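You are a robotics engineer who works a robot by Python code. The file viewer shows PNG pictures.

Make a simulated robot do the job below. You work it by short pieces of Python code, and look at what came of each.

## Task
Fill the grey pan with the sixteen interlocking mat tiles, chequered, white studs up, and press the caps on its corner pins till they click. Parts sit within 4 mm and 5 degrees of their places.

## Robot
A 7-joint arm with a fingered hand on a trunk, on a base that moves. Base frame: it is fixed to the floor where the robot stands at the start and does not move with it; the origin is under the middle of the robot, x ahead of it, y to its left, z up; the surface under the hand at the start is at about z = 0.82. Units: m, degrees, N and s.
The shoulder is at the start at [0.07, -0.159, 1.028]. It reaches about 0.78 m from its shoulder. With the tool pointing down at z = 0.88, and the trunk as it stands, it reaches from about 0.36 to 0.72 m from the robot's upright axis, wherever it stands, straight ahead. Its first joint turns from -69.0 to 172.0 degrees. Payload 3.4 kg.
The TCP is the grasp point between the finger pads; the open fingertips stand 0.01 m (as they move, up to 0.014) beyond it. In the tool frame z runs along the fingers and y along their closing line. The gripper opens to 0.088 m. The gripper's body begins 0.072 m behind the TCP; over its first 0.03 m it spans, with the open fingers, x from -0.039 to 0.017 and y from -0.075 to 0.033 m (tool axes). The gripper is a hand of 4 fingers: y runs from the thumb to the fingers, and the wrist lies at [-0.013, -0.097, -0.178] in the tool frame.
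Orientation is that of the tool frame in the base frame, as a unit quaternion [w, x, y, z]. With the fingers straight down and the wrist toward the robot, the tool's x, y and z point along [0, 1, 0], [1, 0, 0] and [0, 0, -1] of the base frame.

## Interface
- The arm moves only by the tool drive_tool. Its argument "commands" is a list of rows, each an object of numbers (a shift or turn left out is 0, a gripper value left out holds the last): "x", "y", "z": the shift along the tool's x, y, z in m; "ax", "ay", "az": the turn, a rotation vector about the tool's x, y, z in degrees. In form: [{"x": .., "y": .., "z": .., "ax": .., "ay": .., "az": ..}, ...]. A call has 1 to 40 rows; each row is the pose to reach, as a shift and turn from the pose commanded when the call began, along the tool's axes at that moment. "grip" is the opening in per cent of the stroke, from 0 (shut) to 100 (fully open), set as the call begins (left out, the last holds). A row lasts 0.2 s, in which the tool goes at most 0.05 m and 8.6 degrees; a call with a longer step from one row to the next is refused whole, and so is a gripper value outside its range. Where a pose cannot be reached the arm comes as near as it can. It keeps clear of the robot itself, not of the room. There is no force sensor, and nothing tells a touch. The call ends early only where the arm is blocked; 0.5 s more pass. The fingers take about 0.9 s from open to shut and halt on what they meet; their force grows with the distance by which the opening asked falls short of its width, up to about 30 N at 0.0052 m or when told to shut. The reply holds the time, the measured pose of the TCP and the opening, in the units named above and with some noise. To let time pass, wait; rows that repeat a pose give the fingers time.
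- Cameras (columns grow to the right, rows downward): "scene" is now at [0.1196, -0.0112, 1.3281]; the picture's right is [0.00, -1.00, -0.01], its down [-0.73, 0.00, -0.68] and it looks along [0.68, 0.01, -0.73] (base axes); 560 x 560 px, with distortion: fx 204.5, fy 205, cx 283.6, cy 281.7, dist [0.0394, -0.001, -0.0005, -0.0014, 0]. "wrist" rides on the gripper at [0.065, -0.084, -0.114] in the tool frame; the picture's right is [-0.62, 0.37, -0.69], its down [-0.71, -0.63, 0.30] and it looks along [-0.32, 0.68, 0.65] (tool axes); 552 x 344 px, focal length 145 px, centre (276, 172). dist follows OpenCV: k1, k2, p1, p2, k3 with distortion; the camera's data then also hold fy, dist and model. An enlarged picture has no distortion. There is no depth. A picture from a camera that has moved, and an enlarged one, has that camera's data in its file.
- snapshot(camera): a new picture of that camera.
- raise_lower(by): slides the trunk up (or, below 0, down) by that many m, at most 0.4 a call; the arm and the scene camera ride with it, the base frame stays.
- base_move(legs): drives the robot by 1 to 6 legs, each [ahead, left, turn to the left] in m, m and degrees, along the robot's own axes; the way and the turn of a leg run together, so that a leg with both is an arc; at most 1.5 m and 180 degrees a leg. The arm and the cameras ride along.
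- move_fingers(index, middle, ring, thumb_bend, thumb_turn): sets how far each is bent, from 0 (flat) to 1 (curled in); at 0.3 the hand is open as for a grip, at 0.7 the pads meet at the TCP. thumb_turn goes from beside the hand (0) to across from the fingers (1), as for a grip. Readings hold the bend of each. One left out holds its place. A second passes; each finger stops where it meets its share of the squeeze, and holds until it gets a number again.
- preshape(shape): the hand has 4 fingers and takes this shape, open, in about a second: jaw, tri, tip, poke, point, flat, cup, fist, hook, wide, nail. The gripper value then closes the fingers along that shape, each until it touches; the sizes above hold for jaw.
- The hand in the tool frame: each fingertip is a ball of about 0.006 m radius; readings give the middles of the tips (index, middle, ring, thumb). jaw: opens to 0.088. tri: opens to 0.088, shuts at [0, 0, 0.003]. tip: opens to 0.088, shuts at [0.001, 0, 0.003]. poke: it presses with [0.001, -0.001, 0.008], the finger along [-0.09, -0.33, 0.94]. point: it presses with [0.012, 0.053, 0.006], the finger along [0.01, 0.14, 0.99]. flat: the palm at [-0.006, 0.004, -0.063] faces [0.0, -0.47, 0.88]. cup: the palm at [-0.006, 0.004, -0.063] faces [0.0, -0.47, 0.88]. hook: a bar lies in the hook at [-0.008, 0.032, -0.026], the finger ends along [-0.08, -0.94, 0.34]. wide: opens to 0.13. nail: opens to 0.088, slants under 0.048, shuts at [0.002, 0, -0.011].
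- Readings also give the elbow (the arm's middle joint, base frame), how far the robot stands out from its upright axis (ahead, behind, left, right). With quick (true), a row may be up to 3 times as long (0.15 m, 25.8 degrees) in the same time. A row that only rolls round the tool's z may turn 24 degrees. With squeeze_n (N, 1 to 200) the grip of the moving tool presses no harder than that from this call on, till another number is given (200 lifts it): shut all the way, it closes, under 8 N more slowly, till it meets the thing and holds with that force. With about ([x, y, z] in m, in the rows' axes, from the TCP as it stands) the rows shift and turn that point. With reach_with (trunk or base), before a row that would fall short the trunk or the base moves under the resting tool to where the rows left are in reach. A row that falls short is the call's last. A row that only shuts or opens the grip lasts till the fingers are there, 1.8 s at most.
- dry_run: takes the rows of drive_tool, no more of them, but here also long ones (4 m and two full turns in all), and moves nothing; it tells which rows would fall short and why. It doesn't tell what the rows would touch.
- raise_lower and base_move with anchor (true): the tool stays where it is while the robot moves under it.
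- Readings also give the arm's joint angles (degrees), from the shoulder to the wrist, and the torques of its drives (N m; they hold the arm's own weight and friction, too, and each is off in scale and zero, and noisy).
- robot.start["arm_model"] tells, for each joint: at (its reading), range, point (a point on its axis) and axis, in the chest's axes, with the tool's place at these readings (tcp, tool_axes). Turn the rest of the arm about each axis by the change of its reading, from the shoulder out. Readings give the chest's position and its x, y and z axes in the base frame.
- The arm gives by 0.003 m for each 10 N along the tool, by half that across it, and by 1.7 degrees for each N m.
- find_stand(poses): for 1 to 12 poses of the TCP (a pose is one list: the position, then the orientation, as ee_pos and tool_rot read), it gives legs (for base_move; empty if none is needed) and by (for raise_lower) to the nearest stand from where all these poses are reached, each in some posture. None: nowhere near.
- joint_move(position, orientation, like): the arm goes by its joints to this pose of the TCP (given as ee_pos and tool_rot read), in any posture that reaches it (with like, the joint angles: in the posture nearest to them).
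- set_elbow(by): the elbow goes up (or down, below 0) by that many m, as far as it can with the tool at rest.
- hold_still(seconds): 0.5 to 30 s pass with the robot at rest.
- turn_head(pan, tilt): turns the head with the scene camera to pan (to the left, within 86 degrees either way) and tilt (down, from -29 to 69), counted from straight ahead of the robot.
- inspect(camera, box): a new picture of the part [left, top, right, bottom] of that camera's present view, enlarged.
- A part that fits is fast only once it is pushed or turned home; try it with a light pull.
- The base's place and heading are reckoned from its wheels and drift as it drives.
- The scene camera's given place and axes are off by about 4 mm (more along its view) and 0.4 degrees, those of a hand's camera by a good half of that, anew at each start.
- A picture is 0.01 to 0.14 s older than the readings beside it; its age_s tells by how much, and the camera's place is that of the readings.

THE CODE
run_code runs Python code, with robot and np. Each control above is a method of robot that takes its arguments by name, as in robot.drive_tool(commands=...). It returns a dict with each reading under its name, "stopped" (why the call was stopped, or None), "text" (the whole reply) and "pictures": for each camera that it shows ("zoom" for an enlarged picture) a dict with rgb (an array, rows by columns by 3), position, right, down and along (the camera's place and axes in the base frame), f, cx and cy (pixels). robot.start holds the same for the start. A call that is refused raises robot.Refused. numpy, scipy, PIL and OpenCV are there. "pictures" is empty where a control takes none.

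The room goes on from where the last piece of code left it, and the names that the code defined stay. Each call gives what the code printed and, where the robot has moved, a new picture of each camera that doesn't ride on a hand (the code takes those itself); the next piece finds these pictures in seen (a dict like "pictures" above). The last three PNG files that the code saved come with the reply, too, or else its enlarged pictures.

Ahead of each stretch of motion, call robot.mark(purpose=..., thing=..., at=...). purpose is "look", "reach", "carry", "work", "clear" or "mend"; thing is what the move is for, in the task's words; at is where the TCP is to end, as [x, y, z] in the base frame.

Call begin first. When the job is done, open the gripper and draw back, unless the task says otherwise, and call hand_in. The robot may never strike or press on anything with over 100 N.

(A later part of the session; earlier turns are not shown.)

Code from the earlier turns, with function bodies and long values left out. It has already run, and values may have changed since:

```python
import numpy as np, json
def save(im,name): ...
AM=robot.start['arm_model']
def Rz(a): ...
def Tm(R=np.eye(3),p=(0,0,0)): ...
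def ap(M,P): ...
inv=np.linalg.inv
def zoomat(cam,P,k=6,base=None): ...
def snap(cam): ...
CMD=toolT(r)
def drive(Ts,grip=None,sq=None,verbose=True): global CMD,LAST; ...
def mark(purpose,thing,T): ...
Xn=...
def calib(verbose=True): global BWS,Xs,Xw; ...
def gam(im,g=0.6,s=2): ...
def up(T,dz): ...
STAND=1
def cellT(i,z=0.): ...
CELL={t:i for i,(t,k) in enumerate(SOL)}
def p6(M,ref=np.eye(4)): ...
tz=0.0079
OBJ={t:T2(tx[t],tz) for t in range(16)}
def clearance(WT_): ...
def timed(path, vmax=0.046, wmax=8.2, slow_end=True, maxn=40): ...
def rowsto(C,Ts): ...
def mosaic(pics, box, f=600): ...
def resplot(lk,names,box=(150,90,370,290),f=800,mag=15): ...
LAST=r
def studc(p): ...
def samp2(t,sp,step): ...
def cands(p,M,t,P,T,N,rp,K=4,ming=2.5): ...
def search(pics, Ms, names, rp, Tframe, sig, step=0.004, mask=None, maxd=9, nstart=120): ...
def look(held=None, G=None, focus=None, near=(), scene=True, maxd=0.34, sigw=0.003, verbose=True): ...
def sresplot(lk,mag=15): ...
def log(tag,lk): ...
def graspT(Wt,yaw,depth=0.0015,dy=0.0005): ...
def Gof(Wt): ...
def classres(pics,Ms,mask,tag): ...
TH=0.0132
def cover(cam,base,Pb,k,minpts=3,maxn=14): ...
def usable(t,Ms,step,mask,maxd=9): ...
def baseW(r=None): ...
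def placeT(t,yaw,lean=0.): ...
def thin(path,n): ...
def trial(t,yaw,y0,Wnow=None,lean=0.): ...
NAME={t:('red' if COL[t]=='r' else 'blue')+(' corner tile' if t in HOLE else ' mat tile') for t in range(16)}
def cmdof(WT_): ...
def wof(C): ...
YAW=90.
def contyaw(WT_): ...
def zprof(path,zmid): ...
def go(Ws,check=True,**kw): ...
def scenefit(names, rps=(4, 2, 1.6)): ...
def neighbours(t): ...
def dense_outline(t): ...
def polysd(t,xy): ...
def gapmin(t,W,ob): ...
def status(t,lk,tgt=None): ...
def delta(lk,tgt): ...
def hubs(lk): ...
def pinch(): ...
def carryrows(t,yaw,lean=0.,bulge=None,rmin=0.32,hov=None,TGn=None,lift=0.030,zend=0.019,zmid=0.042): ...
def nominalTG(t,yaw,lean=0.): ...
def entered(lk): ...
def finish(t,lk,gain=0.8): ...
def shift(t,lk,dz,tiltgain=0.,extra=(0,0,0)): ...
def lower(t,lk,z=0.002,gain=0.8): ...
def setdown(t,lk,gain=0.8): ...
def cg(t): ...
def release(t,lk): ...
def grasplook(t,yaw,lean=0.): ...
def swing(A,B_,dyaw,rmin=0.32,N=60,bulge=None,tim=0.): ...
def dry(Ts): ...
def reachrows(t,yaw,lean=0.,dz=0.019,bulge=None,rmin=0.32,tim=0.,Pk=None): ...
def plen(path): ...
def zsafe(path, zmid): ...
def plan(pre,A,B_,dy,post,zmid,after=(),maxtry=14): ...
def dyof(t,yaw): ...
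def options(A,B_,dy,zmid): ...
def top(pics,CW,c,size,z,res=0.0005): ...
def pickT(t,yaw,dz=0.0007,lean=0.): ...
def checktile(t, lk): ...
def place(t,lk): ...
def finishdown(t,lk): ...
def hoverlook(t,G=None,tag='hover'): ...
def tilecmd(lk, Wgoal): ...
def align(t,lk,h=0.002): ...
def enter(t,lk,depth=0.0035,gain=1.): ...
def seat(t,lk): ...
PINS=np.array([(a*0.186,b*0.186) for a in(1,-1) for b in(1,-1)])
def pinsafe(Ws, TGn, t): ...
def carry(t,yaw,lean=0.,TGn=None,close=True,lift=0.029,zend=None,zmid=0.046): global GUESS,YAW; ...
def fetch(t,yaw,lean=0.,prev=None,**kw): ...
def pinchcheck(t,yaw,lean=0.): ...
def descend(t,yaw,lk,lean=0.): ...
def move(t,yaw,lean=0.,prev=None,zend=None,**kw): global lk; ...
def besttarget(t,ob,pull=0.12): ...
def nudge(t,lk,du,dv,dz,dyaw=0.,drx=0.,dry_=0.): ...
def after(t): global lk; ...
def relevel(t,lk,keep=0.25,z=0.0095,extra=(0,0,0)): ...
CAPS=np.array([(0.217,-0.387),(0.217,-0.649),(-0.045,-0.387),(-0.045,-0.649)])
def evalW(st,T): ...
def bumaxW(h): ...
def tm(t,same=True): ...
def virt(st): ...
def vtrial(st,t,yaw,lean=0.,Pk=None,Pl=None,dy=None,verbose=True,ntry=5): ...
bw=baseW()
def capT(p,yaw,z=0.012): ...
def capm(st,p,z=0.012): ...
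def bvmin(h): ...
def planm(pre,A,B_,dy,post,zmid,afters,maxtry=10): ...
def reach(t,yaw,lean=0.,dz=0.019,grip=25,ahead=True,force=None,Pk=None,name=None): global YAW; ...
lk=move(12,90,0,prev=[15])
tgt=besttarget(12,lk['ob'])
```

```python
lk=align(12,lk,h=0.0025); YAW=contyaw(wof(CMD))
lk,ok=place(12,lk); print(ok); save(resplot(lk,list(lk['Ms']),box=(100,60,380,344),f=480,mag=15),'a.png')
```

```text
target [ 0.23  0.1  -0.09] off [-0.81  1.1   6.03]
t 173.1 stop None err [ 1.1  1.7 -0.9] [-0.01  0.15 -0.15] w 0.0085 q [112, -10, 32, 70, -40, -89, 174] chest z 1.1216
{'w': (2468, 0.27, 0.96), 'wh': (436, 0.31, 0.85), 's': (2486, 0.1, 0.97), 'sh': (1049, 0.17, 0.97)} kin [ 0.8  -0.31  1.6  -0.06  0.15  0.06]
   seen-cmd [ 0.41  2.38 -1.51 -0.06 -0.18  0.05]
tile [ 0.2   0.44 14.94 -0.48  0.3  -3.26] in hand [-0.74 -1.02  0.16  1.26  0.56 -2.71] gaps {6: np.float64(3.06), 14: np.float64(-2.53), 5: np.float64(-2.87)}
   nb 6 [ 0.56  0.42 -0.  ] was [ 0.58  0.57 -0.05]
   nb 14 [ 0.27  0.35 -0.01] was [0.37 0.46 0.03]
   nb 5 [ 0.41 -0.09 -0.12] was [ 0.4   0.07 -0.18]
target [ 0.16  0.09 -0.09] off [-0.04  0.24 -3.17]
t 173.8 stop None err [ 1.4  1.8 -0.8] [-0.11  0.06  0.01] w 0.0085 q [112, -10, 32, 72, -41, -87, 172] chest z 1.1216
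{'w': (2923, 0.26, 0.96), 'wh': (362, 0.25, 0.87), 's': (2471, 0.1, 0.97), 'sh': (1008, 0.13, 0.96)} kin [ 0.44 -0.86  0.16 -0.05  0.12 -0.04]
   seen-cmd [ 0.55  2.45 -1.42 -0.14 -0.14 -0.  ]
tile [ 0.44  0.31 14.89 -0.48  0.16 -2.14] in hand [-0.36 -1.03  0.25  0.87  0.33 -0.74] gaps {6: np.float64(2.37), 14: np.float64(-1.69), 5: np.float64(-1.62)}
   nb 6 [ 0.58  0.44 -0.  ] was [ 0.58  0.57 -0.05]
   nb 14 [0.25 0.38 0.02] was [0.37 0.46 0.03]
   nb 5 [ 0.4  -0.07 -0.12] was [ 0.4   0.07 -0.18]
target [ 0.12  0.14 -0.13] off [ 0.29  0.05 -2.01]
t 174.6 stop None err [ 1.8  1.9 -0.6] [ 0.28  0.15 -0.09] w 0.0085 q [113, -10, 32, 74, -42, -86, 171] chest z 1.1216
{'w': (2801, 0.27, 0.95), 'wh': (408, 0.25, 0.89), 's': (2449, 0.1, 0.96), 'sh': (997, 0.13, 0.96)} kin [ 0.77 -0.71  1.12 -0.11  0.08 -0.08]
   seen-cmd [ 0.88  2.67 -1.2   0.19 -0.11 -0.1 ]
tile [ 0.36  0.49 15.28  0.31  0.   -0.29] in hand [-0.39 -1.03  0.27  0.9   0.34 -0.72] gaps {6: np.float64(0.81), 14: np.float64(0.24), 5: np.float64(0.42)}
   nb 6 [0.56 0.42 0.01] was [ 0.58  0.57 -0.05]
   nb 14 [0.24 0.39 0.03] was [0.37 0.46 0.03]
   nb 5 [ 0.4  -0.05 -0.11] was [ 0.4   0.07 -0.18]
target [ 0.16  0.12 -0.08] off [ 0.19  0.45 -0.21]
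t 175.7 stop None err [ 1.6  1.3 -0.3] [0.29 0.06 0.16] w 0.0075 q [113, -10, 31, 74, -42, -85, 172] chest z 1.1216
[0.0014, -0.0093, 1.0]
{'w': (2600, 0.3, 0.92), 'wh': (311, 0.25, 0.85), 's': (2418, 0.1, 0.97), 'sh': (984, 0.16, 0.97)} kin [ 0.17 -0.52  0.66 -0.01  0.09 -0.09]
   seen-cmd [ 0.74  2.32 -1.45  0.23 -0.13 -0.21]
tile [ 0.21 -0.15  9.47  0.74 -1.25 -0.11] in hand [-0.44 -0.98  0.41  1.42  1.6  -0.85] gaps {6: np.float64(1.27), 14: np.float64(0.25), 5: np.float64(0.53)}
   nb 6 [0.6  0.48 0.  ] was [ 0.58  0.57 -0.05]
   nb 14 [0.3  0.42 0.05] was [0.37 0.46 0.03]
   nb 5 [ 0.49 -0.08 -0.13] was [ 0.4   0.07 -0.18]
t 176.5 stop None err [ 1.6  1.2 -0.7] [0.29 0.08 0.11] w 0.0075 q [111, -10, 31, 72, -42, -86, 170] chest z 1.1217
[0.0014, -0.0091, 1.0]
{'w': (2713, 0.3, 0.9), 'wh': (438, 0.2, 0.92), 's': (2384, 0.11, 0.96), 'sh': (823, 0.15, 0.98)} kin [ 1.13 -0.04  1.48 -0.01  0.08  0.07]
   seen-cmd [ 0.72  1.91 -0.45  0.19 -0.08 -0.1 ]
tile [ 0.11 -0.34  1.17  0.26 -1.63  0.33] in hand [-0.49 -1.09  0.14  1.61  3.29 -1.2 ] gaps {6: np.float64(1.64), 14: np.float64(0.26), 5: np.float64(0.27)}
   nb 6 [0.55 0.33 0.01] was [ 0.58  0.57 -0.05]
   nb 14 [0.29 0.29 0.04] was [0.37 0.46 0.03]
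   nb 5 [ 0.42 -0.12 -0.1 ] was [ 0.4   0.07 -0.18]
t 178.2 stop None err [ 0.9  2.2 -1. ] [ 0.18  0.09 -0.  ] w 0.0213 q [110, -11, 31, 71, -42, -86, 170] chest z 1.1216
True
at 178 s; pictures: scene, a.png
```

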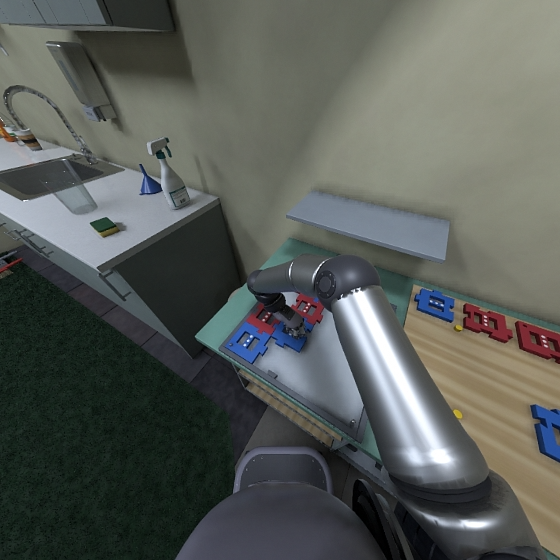

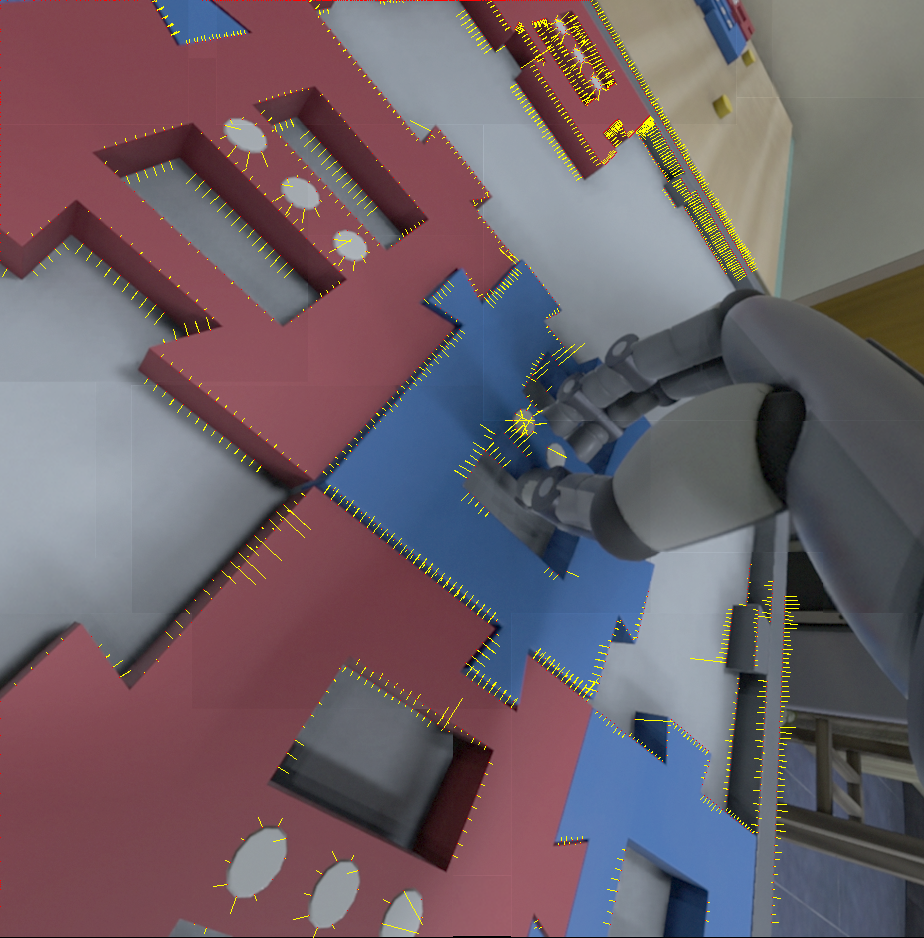

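```python
after(12); YAW=contyaw(wof(CMD)); print(YAW); bw=baseW()
for dz in (0.16,0.175): vtrial((bw[0],bw[1],bw[2],dz),11,0)
save(gam(lk['spics'][0]['rgb'],0.8,1),'a.png')
```

```text
{'w': (2259, 0.31, 0.91), 'wh': (317, 0.13, 0.85), 's': (2374, 0.1, 0.97), 'sh': (674, 0.13, 0.99)} kin [-1.14 -0.    0.93 -0.02  0.17 -0.13]
tile [ 0.12 -0.21 -0.06  0.38 -0.32  0.35] in hand [-0.45 -0.33  0.7   1.76  1.98 -1.26] gaps {6: np.float64(1.52), 14: np.float64(-0.01), 5: np.float64(0.36)}
   nb 6 [0.57 0.39 0.01] was [0.55 0.33 0.01]
   nb 14 [0.28 0.35 0.02] was [0.29 0.29 0.04]
   nb 5 [ 0.37 -0.07 -0.12] was [ 0.42 -0.12 -0.1 ]
-90.46327537717167
11 0 ok 0.06 0
11 0 ok 0.03 0
at 178 s; pictures: scene, a.png
```

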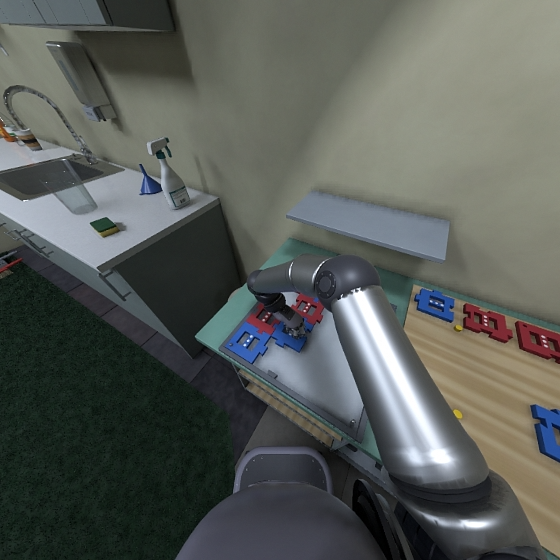

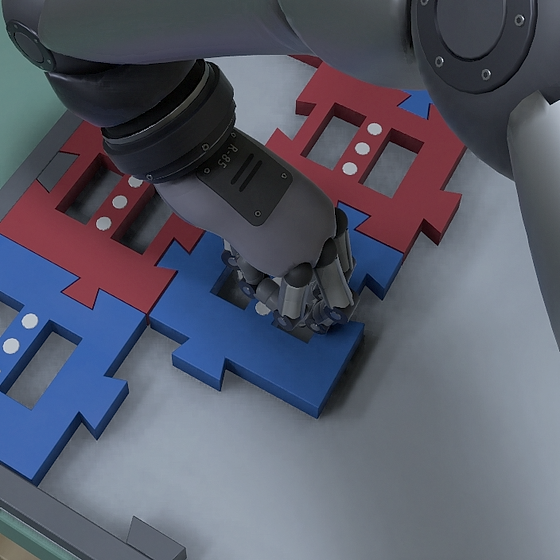

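```python
def trunk(by,anchor=False):
    global CMD,LAST
    z0=LAST['trunk travel left (down, up)'][1]; c0=LAST['chest position'][2]
    r=robot.raise_lower(by=by,anchor=True) if anchor else robot.raise_lower(by=by); LAST=r
    d=z0-r['trunk travel left (down, up)'][1]
    if not anchor: CMD=up(CMD,d)
    print('t',r['t'],r['stopped'],'trunk',d,r['chest position'][2]-c0,'err',np.round((np.array(r['ee_pos'])-CMD[:3,3])*1000,1)); return r
mark('clear',NAME[12],up(CMD,0.075)); trunk(0.075)
lk=move(11,0,0,prev=[12])
```

```text
t 179.7 None trunk 0.07500000000000001 0.07400000000000007 err [ 1.3  1.2 -2. ]
Traceback (most recent call last):
  File "code78", line 11, in move
    lk=fetch(t,yaw,lean,prev=prev,grip=24,**kw); TG_=pinchcheck(t,yaw,lean)
  File "code73", line 46, in fetch
    reach(t,yaw,lean,dz=0.019,**kw)
    ~~~~~^^^^^^^^^^^^^^^^^^^^^^^^^^
  File "code102", line 22, in reach
    if force is None: Ws=planm(pre,A,up(Pk,dz+0.007),yaw-y0,post,0.048,afters)
                         ~~~~~^^^^^^^^^^^^^^^^^^^^^^^^^^^^^^^^^^^^^^^^^^^^^^^^
  File "code102", line 13, in planm
    raise RuntimeError('no path: '+str(last))
RuntimeError: no path: would fall short: row 16, 17, 18, 19, 20, 21 (row 16: joint 1, 5 at its end (1 is at the shoulder); short by 0.005 m and 1.0 degrees; another posture of the arm reaches the last pose; with reach_with the robot looks for a place from which the rows are in reach)
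at 180 s; pictures: scene
```

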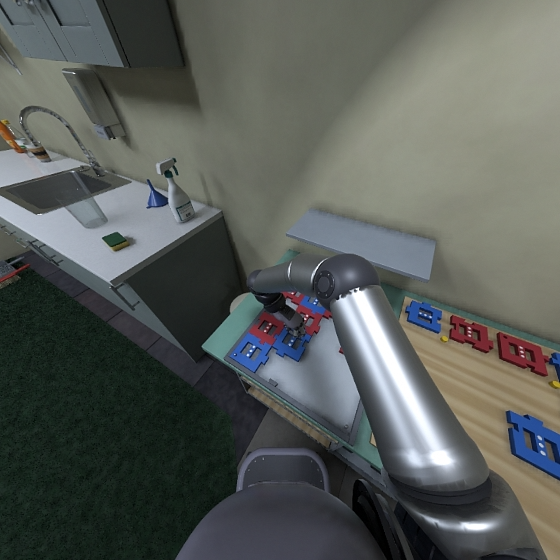

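```python
A=wof(CMD); Pk=pickT(11,0,0,0); y0=contyaw(A)
Pl=cellT(CELL[11])@inv(nominalTG(11,0,0)); oo=options(up(Pk,0.022),up(Pl,0.021),dyof(11,0),0.04)
for c,b,tim,p in options(A,up(Pk,0.026),0-y0,0.048):
    p=zsafe(p,0.048); Ws=timed(p)+[up(Pk,0.019)]
    d=dry([cmdof(W) for W in Ws]); s=''
    if d.startswith('every'):
        s=[(o[1],o[2]) for o in oo[:14] if dry([cmdof(W) for W in thin(p,14)+[Pk,up(Pk,0.022)]+thin(o[3],16)+[Pl]]).startswith('every')]
    print(round(c,2),b,tim,len(Ws),d[:110],s)
```

```text
1.23 0.06 0 20 would fall short: row 14, 15, 16, 17, 18, 19, 20 (row 14: joint 1, 5 at its end (1 is at the shoulder); short  
1.24 0.06 -0.6 20 every row is in reach []
1.25 0.06 0.6 20 would fall short: row 13, 14, 15, 16, 17, 18, 19, 20 (row 13: joint 1, 5 at its end (1 is at the shoulder); sh 
1.27 0.1 0 21 would fall short: row 15, 16, 17, 18, 19, 20, 21 (row 15: joint 1, 5 at its end (1 is at the shoulder); short  
1.27 0.1 -0.6 20 would fall short: row 15, 16, 17, 18, 19, 20 (row 15: joint 1, 5 at its end (1 is at the shoulder); short by 0 
1.27 0.03 0 20 would fall short: row 13, 14, 15, 16, 17, 18, 19, 20 (row 13: joint 1, 5 at its end (1 is at the shoulder); sh 
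1.28 0.03 -0.6 20 every row is in reach []
1.29 0.03 0.6 20 would fall short: row 12, 13, 14, 15, 16, 17, 18, 19, 20 (row 12: joint 1, 5 at its end (1 is at the shoulder) 
1.29 0.1 0.6 21 would fall short: row 14, 15, 16, 17, 18, 19, 20, 21 (row 14: joint 1, 5 at its end (1 is at the shoulder); sh 
1.31 0.14 -0.6 21 would fall short: row 16, 17, 18, 19, 20, 21 (row 16: joint 1, 5 at its end (1 is at the shoulder); short by 0 
1.31 0.14 0 21 would fall short: row 16, 17, 18, 19, 20, 21 (row 16: joint 1, 5 at its end (1 is at the shoulder); short by 0 
1.32 0 0 20 would fall short: row 13, 14, 15, 16, 17, 18, 19, 20 (row 13: joint 1, 5 at its end (1 is at the shoulder); sh 
1.33 0 -0.6 20 would fall short: row 9, 10, 11, 12, 13, 14, 15, 16, 17, 18, 19, 20 (row 9: the arm would meet the robot's bod 
1.33 0 0.6 20 would fall short: row 12, 13, 14, 15, 16, 17, 18, 19, 20 (row 12: joint 1, 5 at its end (1 is at the shoulder) 
1.34 0.14 0.6 21 would fall short: row 15, 16, 17, 18, 19 (row 15: joint 1, 5 at its end (1 is at the shoulder); short by 0.024 
1.37 0.18 -0.6 22 every row is in reach [(0.1, 0), (0.06, 0), (0.06, -0.6)]
1.37 0.18 0 22 every row is in reach [(0.1, 0), (0.06, 0), (0.06, -0.6)]
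1.39 0.18 0.6 22 every row is in reach [(0.1, 0), (0.06, 0), (0.06, -0.6)]
at 180 s; pictures: scene
```

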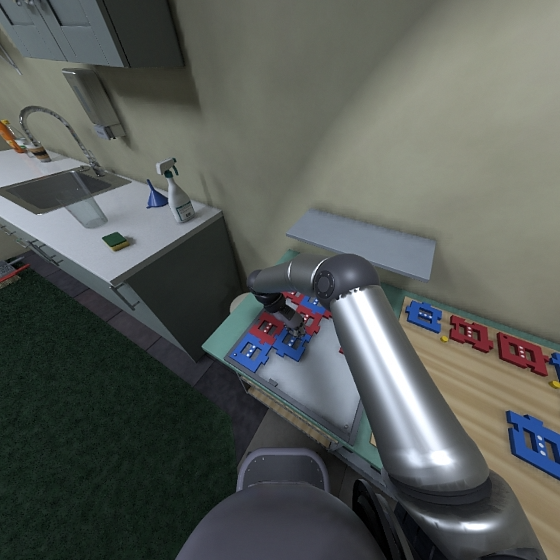

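```python
p=zsafe(swing(A,up(Pk,0.026),0-y0,bulge=0.18,tim=0,N=40),0.048); print(np.min([clearance(T) for T in p],0))
lk=move(11,0,0,prev=[12],force=(0.18,0))
```

```text
[0.02305349 0.16738012 0.05937498]
t 185.0 stop None err [1.  0.9 0.2] [-0.15  0.17 -0.2 ] w 0.0207 q [152, 80, -79, 49, -109, 50, 76] chest z 1.1926
12 (2, 1) [ 0.03 -0.35  0.29] (280, 0.08, 0.96)
{'w': (1700, 0.23, 0.95)} kin [-2.7  -0.31  0.2  -0.08 -0.06  0.01]
   seen-cmd [-0.36  1.59 -0.52  0.21 -0.1   0.1 ]
hover error [-0.16  0.09 -0.22  0.21 -0.1   0.1 ]
tile 11 [0.01 0.04 0.  ] (427, 0.11, 1.0) 341
t 186.0 stop None err [1.1 1.1 2.3] [ 0.3  0.1 -0.3] w 0.0208 q [151, 83, -76, 46, -113, 48, 78] chest z 1.1927
[0.0005, -0.0111, 0.9999]
t 187.1 stop None err [2.6 1.6 0.1] [ 0.3  0.1 -0.3] w 0.0112 q [152, 84, -75, 46, -113, 48, 78] chest z 1.1926
[[0.0069, 0.0118, 0.0034], [-0.0081, 0.0112, 0.0035], [-0.0204, -0.0061, -0.0502], [-0.0006, -0.0118, 0.0023]] [0.0009, -0.0113, 0.9999]
{'w': (1538, 0.28, 0.93), 'wh': (354, 0.1, 0.99)} kin [-0.77 -0.17  0.92 -0.05 -0.2  -0.08]
in hand after pinch [ 0.2   0.2   0.32 -0.38 -0.08  0.03]
Traceback (most recent call last):
  File "code108", line 3, in <module>
    lk=move(11,0,0,prev=[12],force=(0.18,0))
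  File "code78", line 12, in move
    carry(t,yaw,lean,TGn=TG_,close=False,zend=zend)
    ~~~~~^^^^^^^^^^^^^^^^^^^^^^^^^^^^^^^^^^^^^^^^^^
  File "code73", line 41, in carry
    Ws=plan(pre,A,up(Pl,TH+zend),dy,post,zmid,[Pl]); pm=pinsafe(Ws[len(pre):],TGn,t); print('over pins',round(pm,4))
  File "code65", line 31, in plan
    raise RuntimeError('no path: '+str(last))
RuntimeError: no path: would fall short: row 24, 25, 26, 27 (row 24: the arm would meet the robot's body; short by 0.037 m and 3.0 degrees; another posture of the arm reaches the last pose; with reach_with the robot looks for a place from which the rows are in reach)
at 187 s; pictures: scene, 2102_zoom.png, 2103_zoom.png, 2104_zoom.png
```

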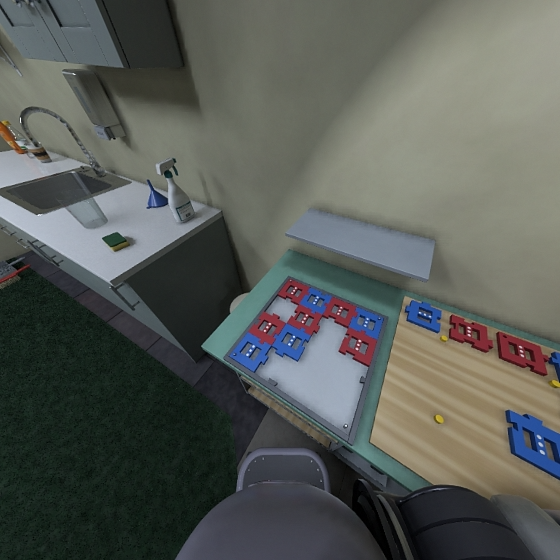

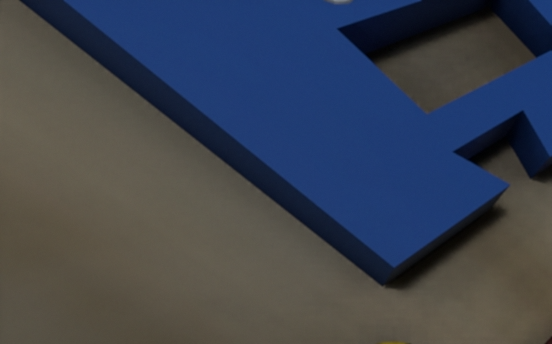

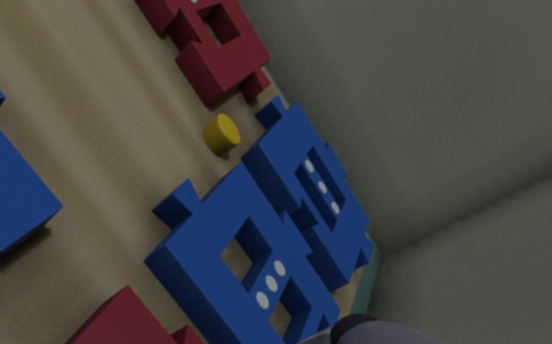

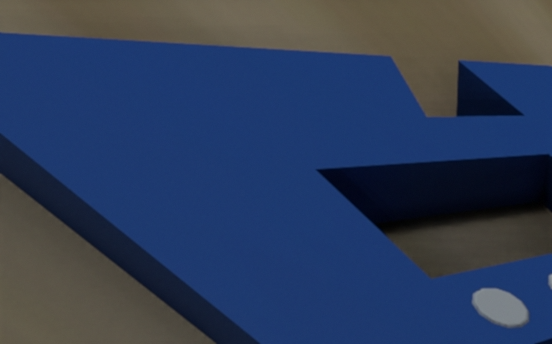

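```python
lk=look(11,inv(Xn@Xw)@nominalTG(11,0,0),scene=False); TG_=Xn@Xw@lk['G']
W0_=wof(CMD); A=W0_.copy(); A[2,3]=tz+0.029; pre=[up(W0_,0.4*(A[2,3]-W0_[2,3])),A]; Pl=cellT(CELL[11])@inv(TG_); post=[up(Pl,TH+0.0045+0.3*(0.014-0.0045)),up(Pl,TH+0.0045)]
for c,b,tim,p in options(A,up(Pl,TH+0.014),-90,0.046):
    p=zsafe(p,0.046); Ws=pre+timed(p)+post
    d=dry([cmdof(W) for W in Ws+[up(Pl,0.008),Pl]]); print(round(c,2),b,tim,len(Ws),d[:140])
o,cws,Cs=scenefit([15,8,4,13]); 
bS=snap('scene'); CAPPIC=[zoomat('scene',ap(BWS[STAND],np.r_[p,0.0]),10,bS) for p in (CAPS[2],CAPS[0],PINS[3],PINS[2])]; CAPCW=cws
save(np.vstack([np.hstack([z['rgb'] for z in CAPPIC[:2]]),np.hstack([z['rgb'] for z in CAPPIC[2:]])]),'a.png')
```

```text
{'w': (1516, 0.28, 0.95), 'wh': (354, 0.1, 0.99)} kin [-0.78 -0.16  0.95 -0.06 -0.2  -0.09]
1.3 0.1 0 24 every row is in reach
1.3 0.1 0.6 24 would fall short: row 20, 21, 22, 23, 24, 25, 26 (row 20: the arm would meet the robot's body; short by 0.027 m and 1.0 degrees; another pos
1.32 0.1 -0.6 24 would fall short: row 14 (row 14: the arm would meet the robot's body; short by 0.022 m and 3.0 degrees; another posture of the arm reaches 
1.32 0.14 0.6 24 would fall short: row 20, 21, 22, 23, 24, 25, 26 (row 20: the arm would meet the robot's body; short by 0.016 m and 1.0 degrees; another pos
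1.32 0.14 0 24 would fall short: row 20, 21, 22, 23, 24, 25, 26 (row 20: the arm would meet the robot's body; short by 0.007 m and 1.0 degrees; another pos
1.33 0.06 0 23 would fall short: row 13 (row 13: the arm would meet the robot's body; short by 0.021 m and 2.0 degrees; another posture of the arm reaches 
1.34 0.06 0.6 23 would fall short: row 13 (row 13: the arm would meet the robot's body; short by 0.038 m and 4.0 degrees; another posture of the arm reaches 
1.35 0.14 -0.6 25 would fall short: row 15 (row 15: the arm would meet the robot's body; short by 0.041 m and 5.0 degrees; another posture of the arm reaches 
1.35 0.06 -0.6 23 would fall short: row 14 (row 14: the arm would meet the robot's body; short by 0.032 m and 4.0 degrees; another posture of the arm reaches 
1.37 0.18 0.6 25 would fall short: row 21, 22, 23, 24, 25, 26, 27 (row 21: the arm would meet the robot's body; short by 0.01 m and 0.0 degrees; another post
1.38 0.18 0 25 would fall short: row 21, 22, 23, 24, 25, 26, 27 (row 21: the arm would meet the robot's body; short by 0.004 m and 0.0 degrees; another pos
1.4 0.18 -0.6 26 would fall short: row 22, 23, 24, 25, 26, 27, 28 (row 22: the arm would meet the robot's body; short by 0.004 m and 0.0 degrees; another pos
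1.45 0.23 0.6 26 would fall short: row 22, 23, 24, 25, 26, 27, 28 (row 22: the arm would meet the robot's body; short by 0.004 m and 0.0 degrees; another pos
1.46 0.23 0 27 would fall short: row 24, 25, 26, 27, 28, 29 (row 24: the arm would meet the robot's body; short by 0.037 m and 3.0 degrees; another posture
1.48 0.23 -0.6 27 would fall short: row 24, 25, 26, 27, 28, 29 (row 24: the arm would meet the robot's body; short by 0.033 m and 4.0 degrees; another posture
15 (0, 0) [-0.67 -0.56  0.09] (303, 0.11, 1.0)
8 (0, 1) [-0.21 -0.25 -0.06] (125, 0.08, 1.0)
4 (0, 2) [-0.58  0.08  0.09] (236, 0.08, 1.0)
13 (0, 3) [-0.4  -0.15  0.68] (135, 0.12, 1.0)
at 187 s; pictures: scene, a.png
```

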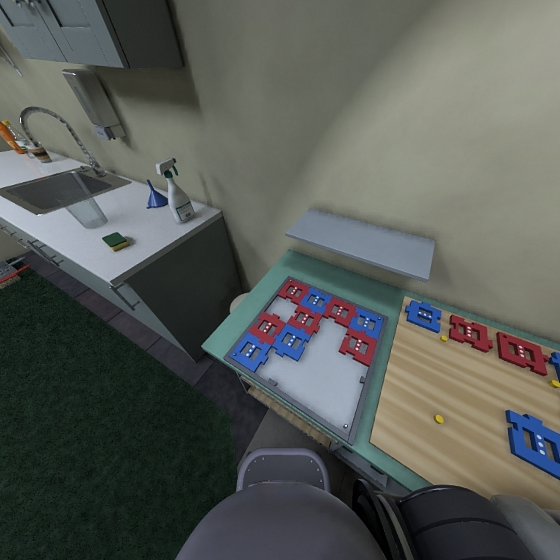

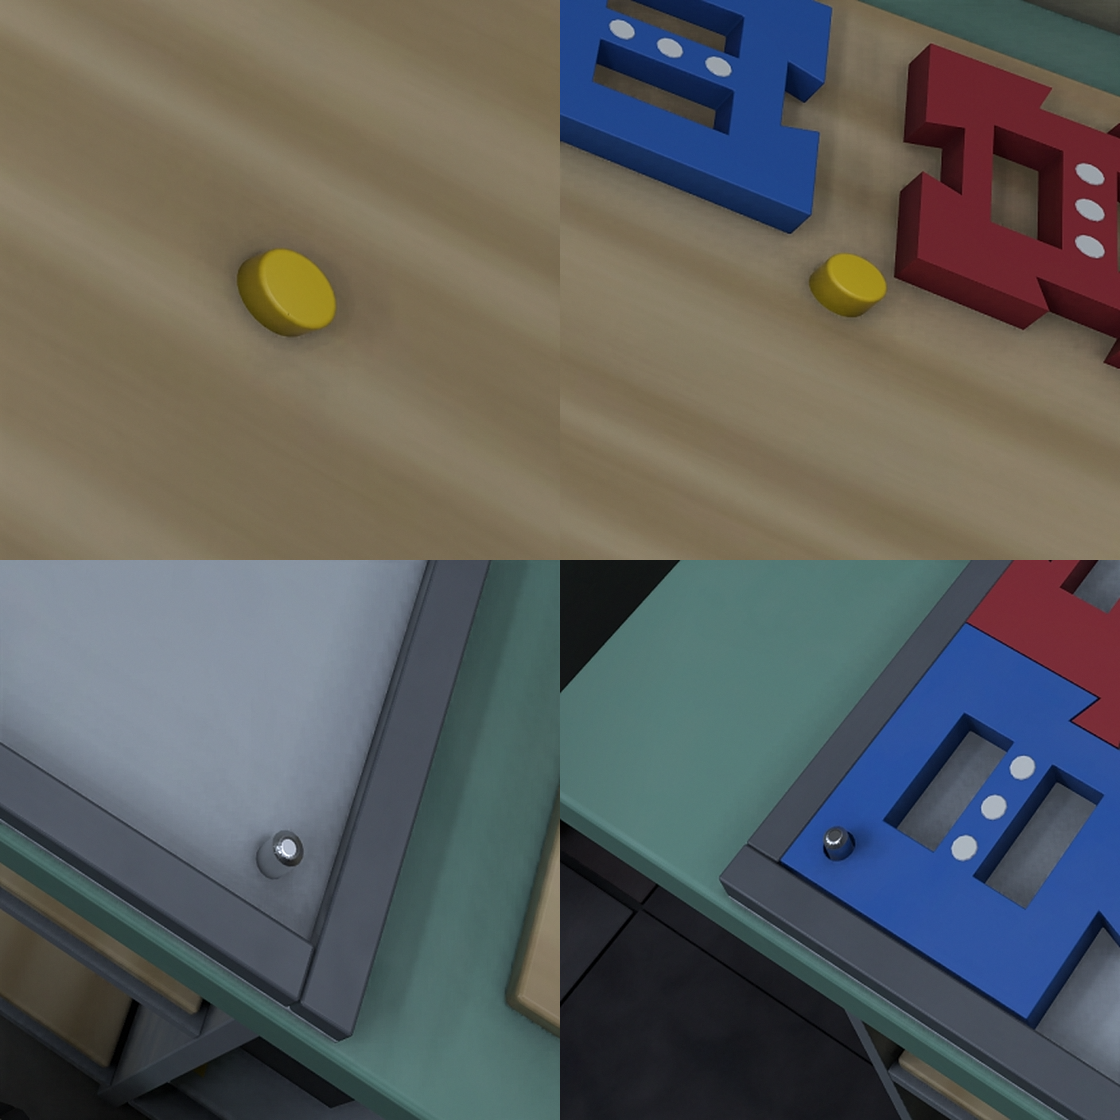

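```python
for b in (0.08,0.09,0.1,0.11,0.12):
    row=[]
    for tim in (-0.4,-0.2,0,0.2,0.4):
        p=zsafe(swing(A,up(Pl,TH+0.014),-90,bulge=b,tim=tim,N=40),0.046); Ws=pre+timed(p)+post
        d=dry([cmdof(W) for W in Ws+[up(Pl,0.008),Pl]]); row.append('ok' if d.startswith('every') else d[18:25])
    print(b,row)
```

```text
0.08 ['row 14 ', 'row 14 ', 'row 14 ', 'row 13 ', 'row 13 ']
0.09 ['row 14 ', 'row 14 ', 'row 14 ', 'row 13 ', 'row 13,']
0.1 ['row 14 ', 'row 14 ', 'ok', 'row 13 ', 'row 20,']
0.11 ['row 14 ', 'row 14 ', 'ok', 'row 20,', 'row 20,']
0.12 ['row 14 ', 'row 14 ', 'row 20,', 'row 20,', 'row 20,']
at 187 s; pictures: scene
```

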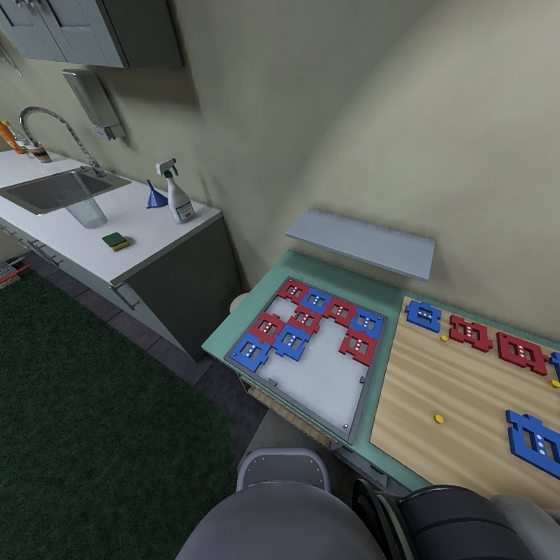

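```python
def sh(T,du,dv,dyaw=0): 
    M=T.copy(); M[:3,:3]=Rz(dyaw)@M[:3,:3]; M[:2,3]+=[du,dv]; return M
for dzv in (0.0,0.025):
  for zm in (0.046,):
    print('dz',dzv)
    for b in (0.06,0.08,0.1,0.12,0.14,0.18):
        row=[]
        for tim in (-0.6,-0.3,0,0.3,0.6):
            p=zsafe(swing(A,up(Pl,TH+0.014),-90,bulge=b,tim=tim,N=40),zm); Ws=[A]+timed(p)+post
            d=dry([up(cmdof(W),-dzv) for W in Ws+[sh(up(Pl,0.015),-0.003,0.003,-2),sh(up(Pl,0.015),-0.003,-0.003,2),up(Pl,0.008),Pl]]); row.append('ok' if d.startswith('every') else d[18:25]+d[d.find('(')+8:][:12])
        print(b,row)
```

```text
dz 0.0
0.06 ['row 13  the arm wou', 'row 12  the arm wou', 'row 12  the arm wou', 'row 12  the arm wou', 'row 12  the arm wou']
0.08 ['row 13  the arm wou', 'row 13  the arm wou', 'row 13  the arm wou', 'row 12  the arm wou', 'row 13, the arm wou']
0.1 ['row 13  the arm wou', 'row 13  the arm wou', 'ok', 'row 19, the arm wou', 'row 19, the arm wou']
0.12 ['row 13  the arm wou', 'row 13  the arm wou', 'row 19, the arm wou', 'row 19, the arm wou', 'row 19, the arm wou']
0.14 ['row 14  the arm wou', 'row 20, the arm wou', 'row 19, the arm wou', 'row 19, the arm wou', 'row 19, the arm wou']
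0.18 ['row 22, the arm wou', 'row 21, the arm wou', 'row 20, the arm wou', 'row 20, the arm wou', 'row 20, the arm wou']
dz 0.025
0.06 ['ok', 'ok', 'ok', 'ok', 'row 12  the arm wou']
0.08 ['ok', 'ok', 'row 13  the arm wou', 'row 12  the arm wou', 'row 12  the arm wou']
0.1 ['row 13  the arm wou', 'row 13  the arm wou', 'row 13  the arm wou', 'row 12, the arm wou', 'row 13, the arm wou']
0.12 ['row 13  the arm wou', 'row 13  the arm wou', 'row 13, the arm wou', 'row 13, the arm wou', 'row 19, the arm wou']
0.14 ['row 14  the arm wou', 'row 14, the arm wou', 'row 19, the arm wou', 'row 19, the arm wou', 'row 19, the arm wou']
0.18 ['row 21, the arm wou', 'row 20, the arm wou', 'row 20, the arm wou', 'row 20, the arm wou', 'row 20, the arm wou']
at 187 s; pictures: scene
```

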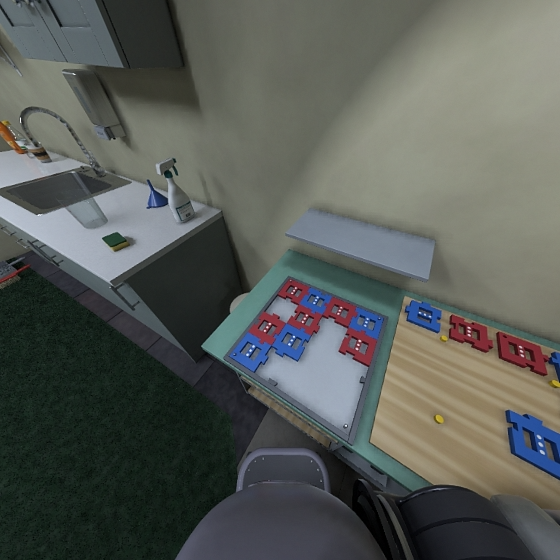

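```python
mark('carry',NAME[11],cmdof(Pl)); trunk(0.024)
A=wof(CMD); print(A[2,3]); A2=A.copy(); A2[2,3]=tz+0.029
good={}
for b in (0.02,0.035,0.05,0.065,0.08):
    row=[]
    for tim in (-0.6,-0.3,0,0.3):
        p=zsafe(swing(A2,up(Pl,TH+0.014),-90,bulge=b,tim=tim,N=40),0.046); Ws=timed(p)+post
        d=dry([cmdof(W) for W in Ws+[sh(up(Pl,0.015),-0.003,0.003,-2),sh(up(Pl,0.015),-0.003,-0.003,2),up(Pl,0.008),Pl]]); row.append('ok' if d.startswith('every') else d[18:25]+d[d.find('(')+8:][:12])
        if row[-1]=='ok': good[b,tim]=Ws
    print(b,row)
key=min(good,key=lambda k:abs(k[0]-0.055)*20+abs(k[1]+0.3)); Ws=good[key]; print(key,pinsafe(Ws,TG_,11),np.min([clearance(T) for T in Ws],0))
assert pinsafe(Ws,TG_,11)>0.004
GUESS=inv(Xn@Xw)@TG_; r=drive([cmdof(W) for W in Ws]); YAW=-90; OBJ.pop(11,None)
def hov(t):
    global lk
    lk=hoverlook(t); tgt=besttarget(t,lk['ob']); print('target',p6(tgt,cellT(CELL[t]))[[0,1,5]],'off',np.round(delta(lk,tgt),2),{k:round(v*1000,2) for k,v in gapmin(t,tgt,lk['ob']).items() if v<0.003})
    save(resplot(lk,list(lk['Ms']),box=(100,60,380,344),f=480,mag=15),'a.png'); return lk
lk=hov(11)
```

```text
t 188.0 None trunk 0.024 0.0259999999999998 err [ 1.8  1.9 -0.4]
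0.03222369282263505
0.02 ['ok', 'ok', 'ok', 'ok']
0.035 ['ok', 'ok', 'ok', 'ok']
0.05 ['ok', 'ok', 'ok', 'ok']
0.065 ['ok', 'ok', 'ok', 'ok']
0.08 ['ok', 'row 12  the arm wou', 'row 12  the arm wou', 'row 11  the arm wou']
(0.05, -0.3) 0.0136452166241275 [0.19587624 0.31870879 0.08814926]
t 192.8 stop None err [ 0.6  0.9 -0.3] [-0.03 -0.1  -0.05] w 0.0096 q [99, -12, 40, 81, 126, 78, 12] chest z 1.2195
{'w': (2458, 0.33, 0.89), 'wh': (499, 0.25, 0.95), 's': (1699, 0.15, 0.94), 'sh': (622, 0.12, 0.98)} kin [ 0.2  -0.21 -1.19 -0.02  0.02 -0.01]
   seen-cmd [ 1.09  1.89 -0.61  0.09  0.07 -0.04]
tile [ 1.57 -0.42 17.66  2.3  -0.05  2.64] in hand [ 0.98  0.11 -0.27  2.21  0.1  -2.68] gaps {'pan': np.float64(-1.95), 6: np.float64(-1.29), 14: np.float64(1.43), 12: np.float64(-2.83)}
   nb 6 [ 0.27  0.28 -0.1 ] was [0.55 0.33 0.01]
   nb 14 [ 0.05  0.34 -0.03] was [0.29 0.29 0.04]
   nb 12 [ 0.04 -0.33  0.3 ] was [ 0.03 -0.35  0.29]
target [-0.03 -0.25 -0.19] off [1.61 0.36 2.83] {'pan': np.float64(0.54), 6: np.float64(0.4), 14: np.float64(1.59), 12: np.float64(0.35)}
at 193 s; pictures: scene, a.png
```

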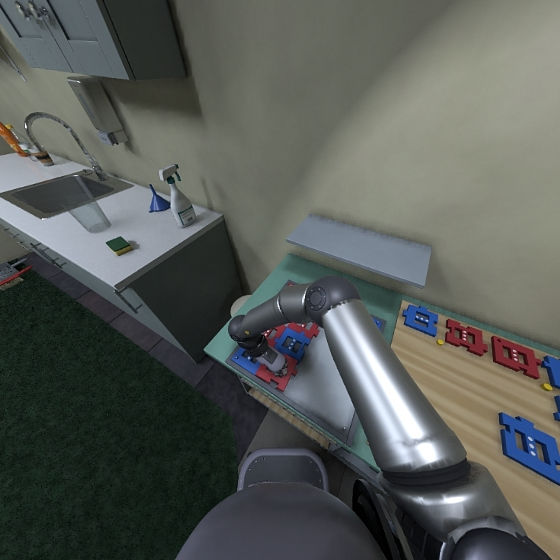

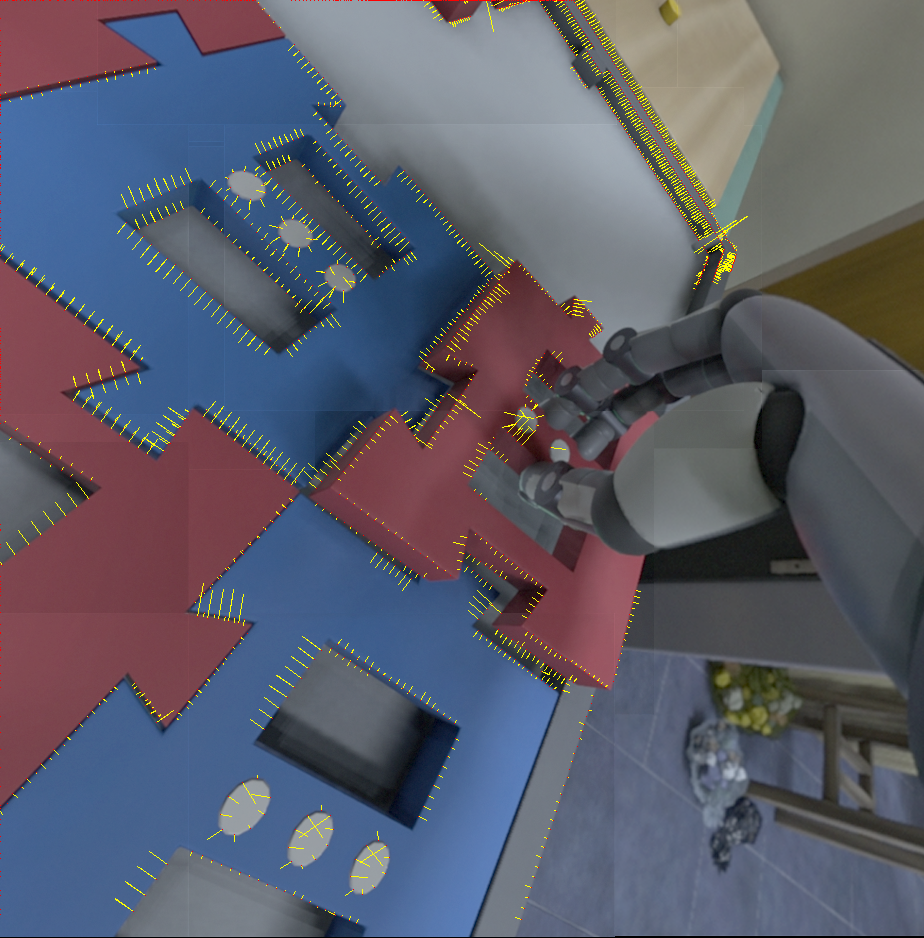

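```python
lk,ok=place(11,lk); print(ok)
if ok: after(11)
save(resplot(lk,list(lk['Ms']),box=(100,60,380,344),f=480,mag=15),'a.png')
```

```text
target [-0.03 -0.25 -0.19] off [1.61 0.36 2.83]
t 194.0 stop None err [ 0.6 -0.2 -2.6] [-0.26 -0.03 -0.13] w 0.0096 q [97, -14, 39, 77, 128, 81, 13] chest z 1.2195
{'w': (1931, 0.33, 0.88), 'wh': (325, 0.2, 0.94), 's': (1626, 0.16, 0.95), 'sh': (526, 0.11, 0.98)} kin [ 0.11 -0.51  0.93 -0.11  0.06 -0.03]
   seen-cmd [ 0.5   1.76 -1.23 -0.21 -0.    0.04]
tile [-0.69 -0.48 14.48 -0.33  0.   -0.13] in hand [ 0.92  0.21 -0.16  2.18  0.03 -2.66] gaps {'pan': np.float64(-0.06), 6: np.float64(-0.42), 14: np.float64(2.02), 12: np.float64(0.38)}
   nb 6 [ 0.26  0.32 -0.05] was [0.55 0.33 0.01]
   nb 14 [-0.    0.2   0.07] was [0.29 0.29 0.04]
   nb 12 [ 0.08 -0.31  0.27] was [ 0.03 -0.35  0.29]
target [ 0.18 -0.17 -0.07] off [-0.87 -0.38 -0.06]
t 194.4 stop None err [ 1.7 -0.5 -2.7] [-0.34  0.05 -0.03] w 0.0096 q [97, -14, 39, 77, 128, 81, 13] chest z 1.2195
{'w': (2059, 0.36, 0.86), 'wh': (309, 0.19, 0.95), 's': (1605, 0.15, 0.96), 'sh': (522, 0.12, 0.98)} kin [ 0.57  0.94  0.57 -0.04 -0.02 -0.11]
   seen-cmd [ 0.46  1.53 -2.34 -0.4   0.02 -0.06]
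tile [-0.16 -0.49 13.85 -0.07 -0.08 -0.11] in hand [ 0.88  0.25 -0.19  2.43  0.1  -2.67] gaps {'pan': np.float64(0.28), 6: np.float64(0.13), 14: np.float64(1.72), 12: np.float64(0.55)}
   nb 6 [ 0.25  0.33 -0.05] was [0.55 0.33 0.01]
   nb 14 [-0.02  0.33  0.17] was [0.29 0.29 0.04]
   nb 12 [ 0.08 -0.31  0.27] was [ 0.03 -0.35  0.29]
target [ 0.03 -0.19 -0.2 ] off [-0.16 -0.32  0.08]
t 195.4 stop None err [1.3 1.4 1.5] [-0.33  0.14 -0.14] w 0.0097 q [97, -14, 39, 76, 128, 81, 12] chest z 1.2187
[0.0004, -0.01, 0.9999]
{'w': (2041, 0.37, 0.87), 'wh': (306, 0.19, 0.95), 's': (1623, 0.15, 0.95), 'sh': (495, 0.11, 0.98)} kin [ 0.55 -0.21  1.54 -0.09  0.04  0.02]
   seen-cmd [ 0.79  1.6   1.66 -0.32 -0.15  0.05]
tile [-0.1  -0.36 13.76 -0.08 -0.09 -1.19] in hand [ 0.6   0.36 -1.05  2.44 -0.   -1.61] gaps {'pan': np.float64(-0.35), 6: np.float64(-0.18), 14: np.float64(2.29), 12: np.float64(-0.37)}
   nb 6 [ 0.25  0.32 -0.06] was [0.55 0.33 0.01]
   nb 14 [-0.03  0.32  0.17] was [0.29 0.29 0.04]
   nb 12 [ 0.07 -0.27  0.24] was [ 0.03 -0.35  0.29]
NOT ENTERED
False
at 195 s; pictures: scene, a.png
```

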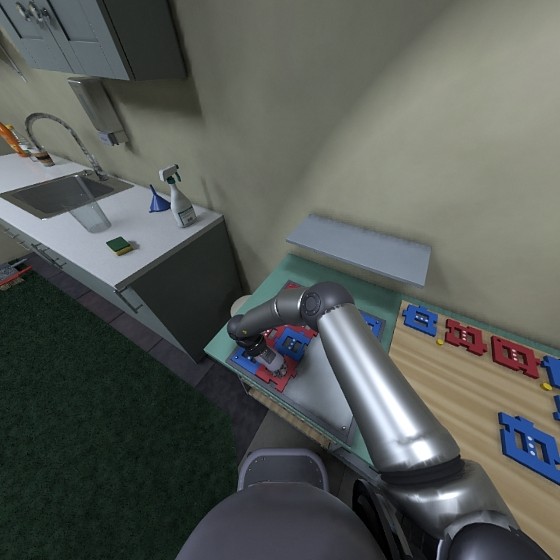

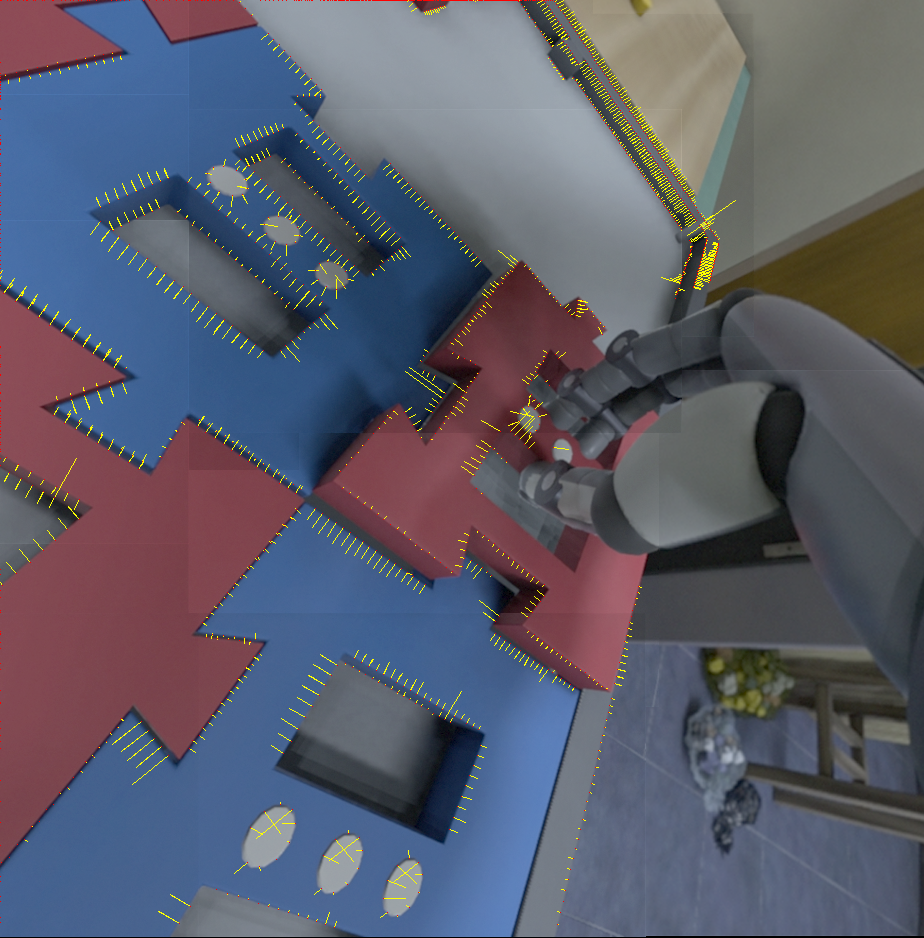

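```python
OBJ[11]=lk['W']
for s in (12,6):
    l2=look(s,lk['CW']@OBJ[s],near=[11],maxd=0.4); print(s,p6(l2['W'],cellT(CELL[s])),p6(l2['ob'][11],cellT(CELL[11])))
OBJ.pop(11)
bS=snap('scene'); z=zoomat('scene',ap(BWS[STAND],lk['W'][:3,3]),9,bS); 
save(np.hstack([gam(z['rgb'],0.8,1.6)]),'a.png'); save(sresplot(lk),'b.png')
```

```text
{'w': (1488, 0.33, 0.86), 'wh': (716, 0.29, 0.9), 's': (1187, 0.15, 0.94), 'sh': (580, 0.11, 0.99)} kin [ 0.76 -0.2   1.45 -0.11  0.08 -0.02]
12 [ 0.31 -0.34 -0.23  0.11 -0.15  0.26] [ 0.14 -0.29 13.76 -0.08 -0.09 -1.21]
{'w': (1761, 0.3, 0.85), 'wh': (277, 0.24, 0.81), 's': (1163, 0.15, 0.93), 'sh': (198, 0.19, 0.95)} kin [ 0.6  -0.27  1.55 -0.09  0.06  0.02]
6 [ 0.23  0.21  0.17  0.88  0.57 -0.1 ] [-0.04 -0.4  13.76 -0.08 -0.09 -1.21]
at 195 s; pictures: a.png, b.png
```

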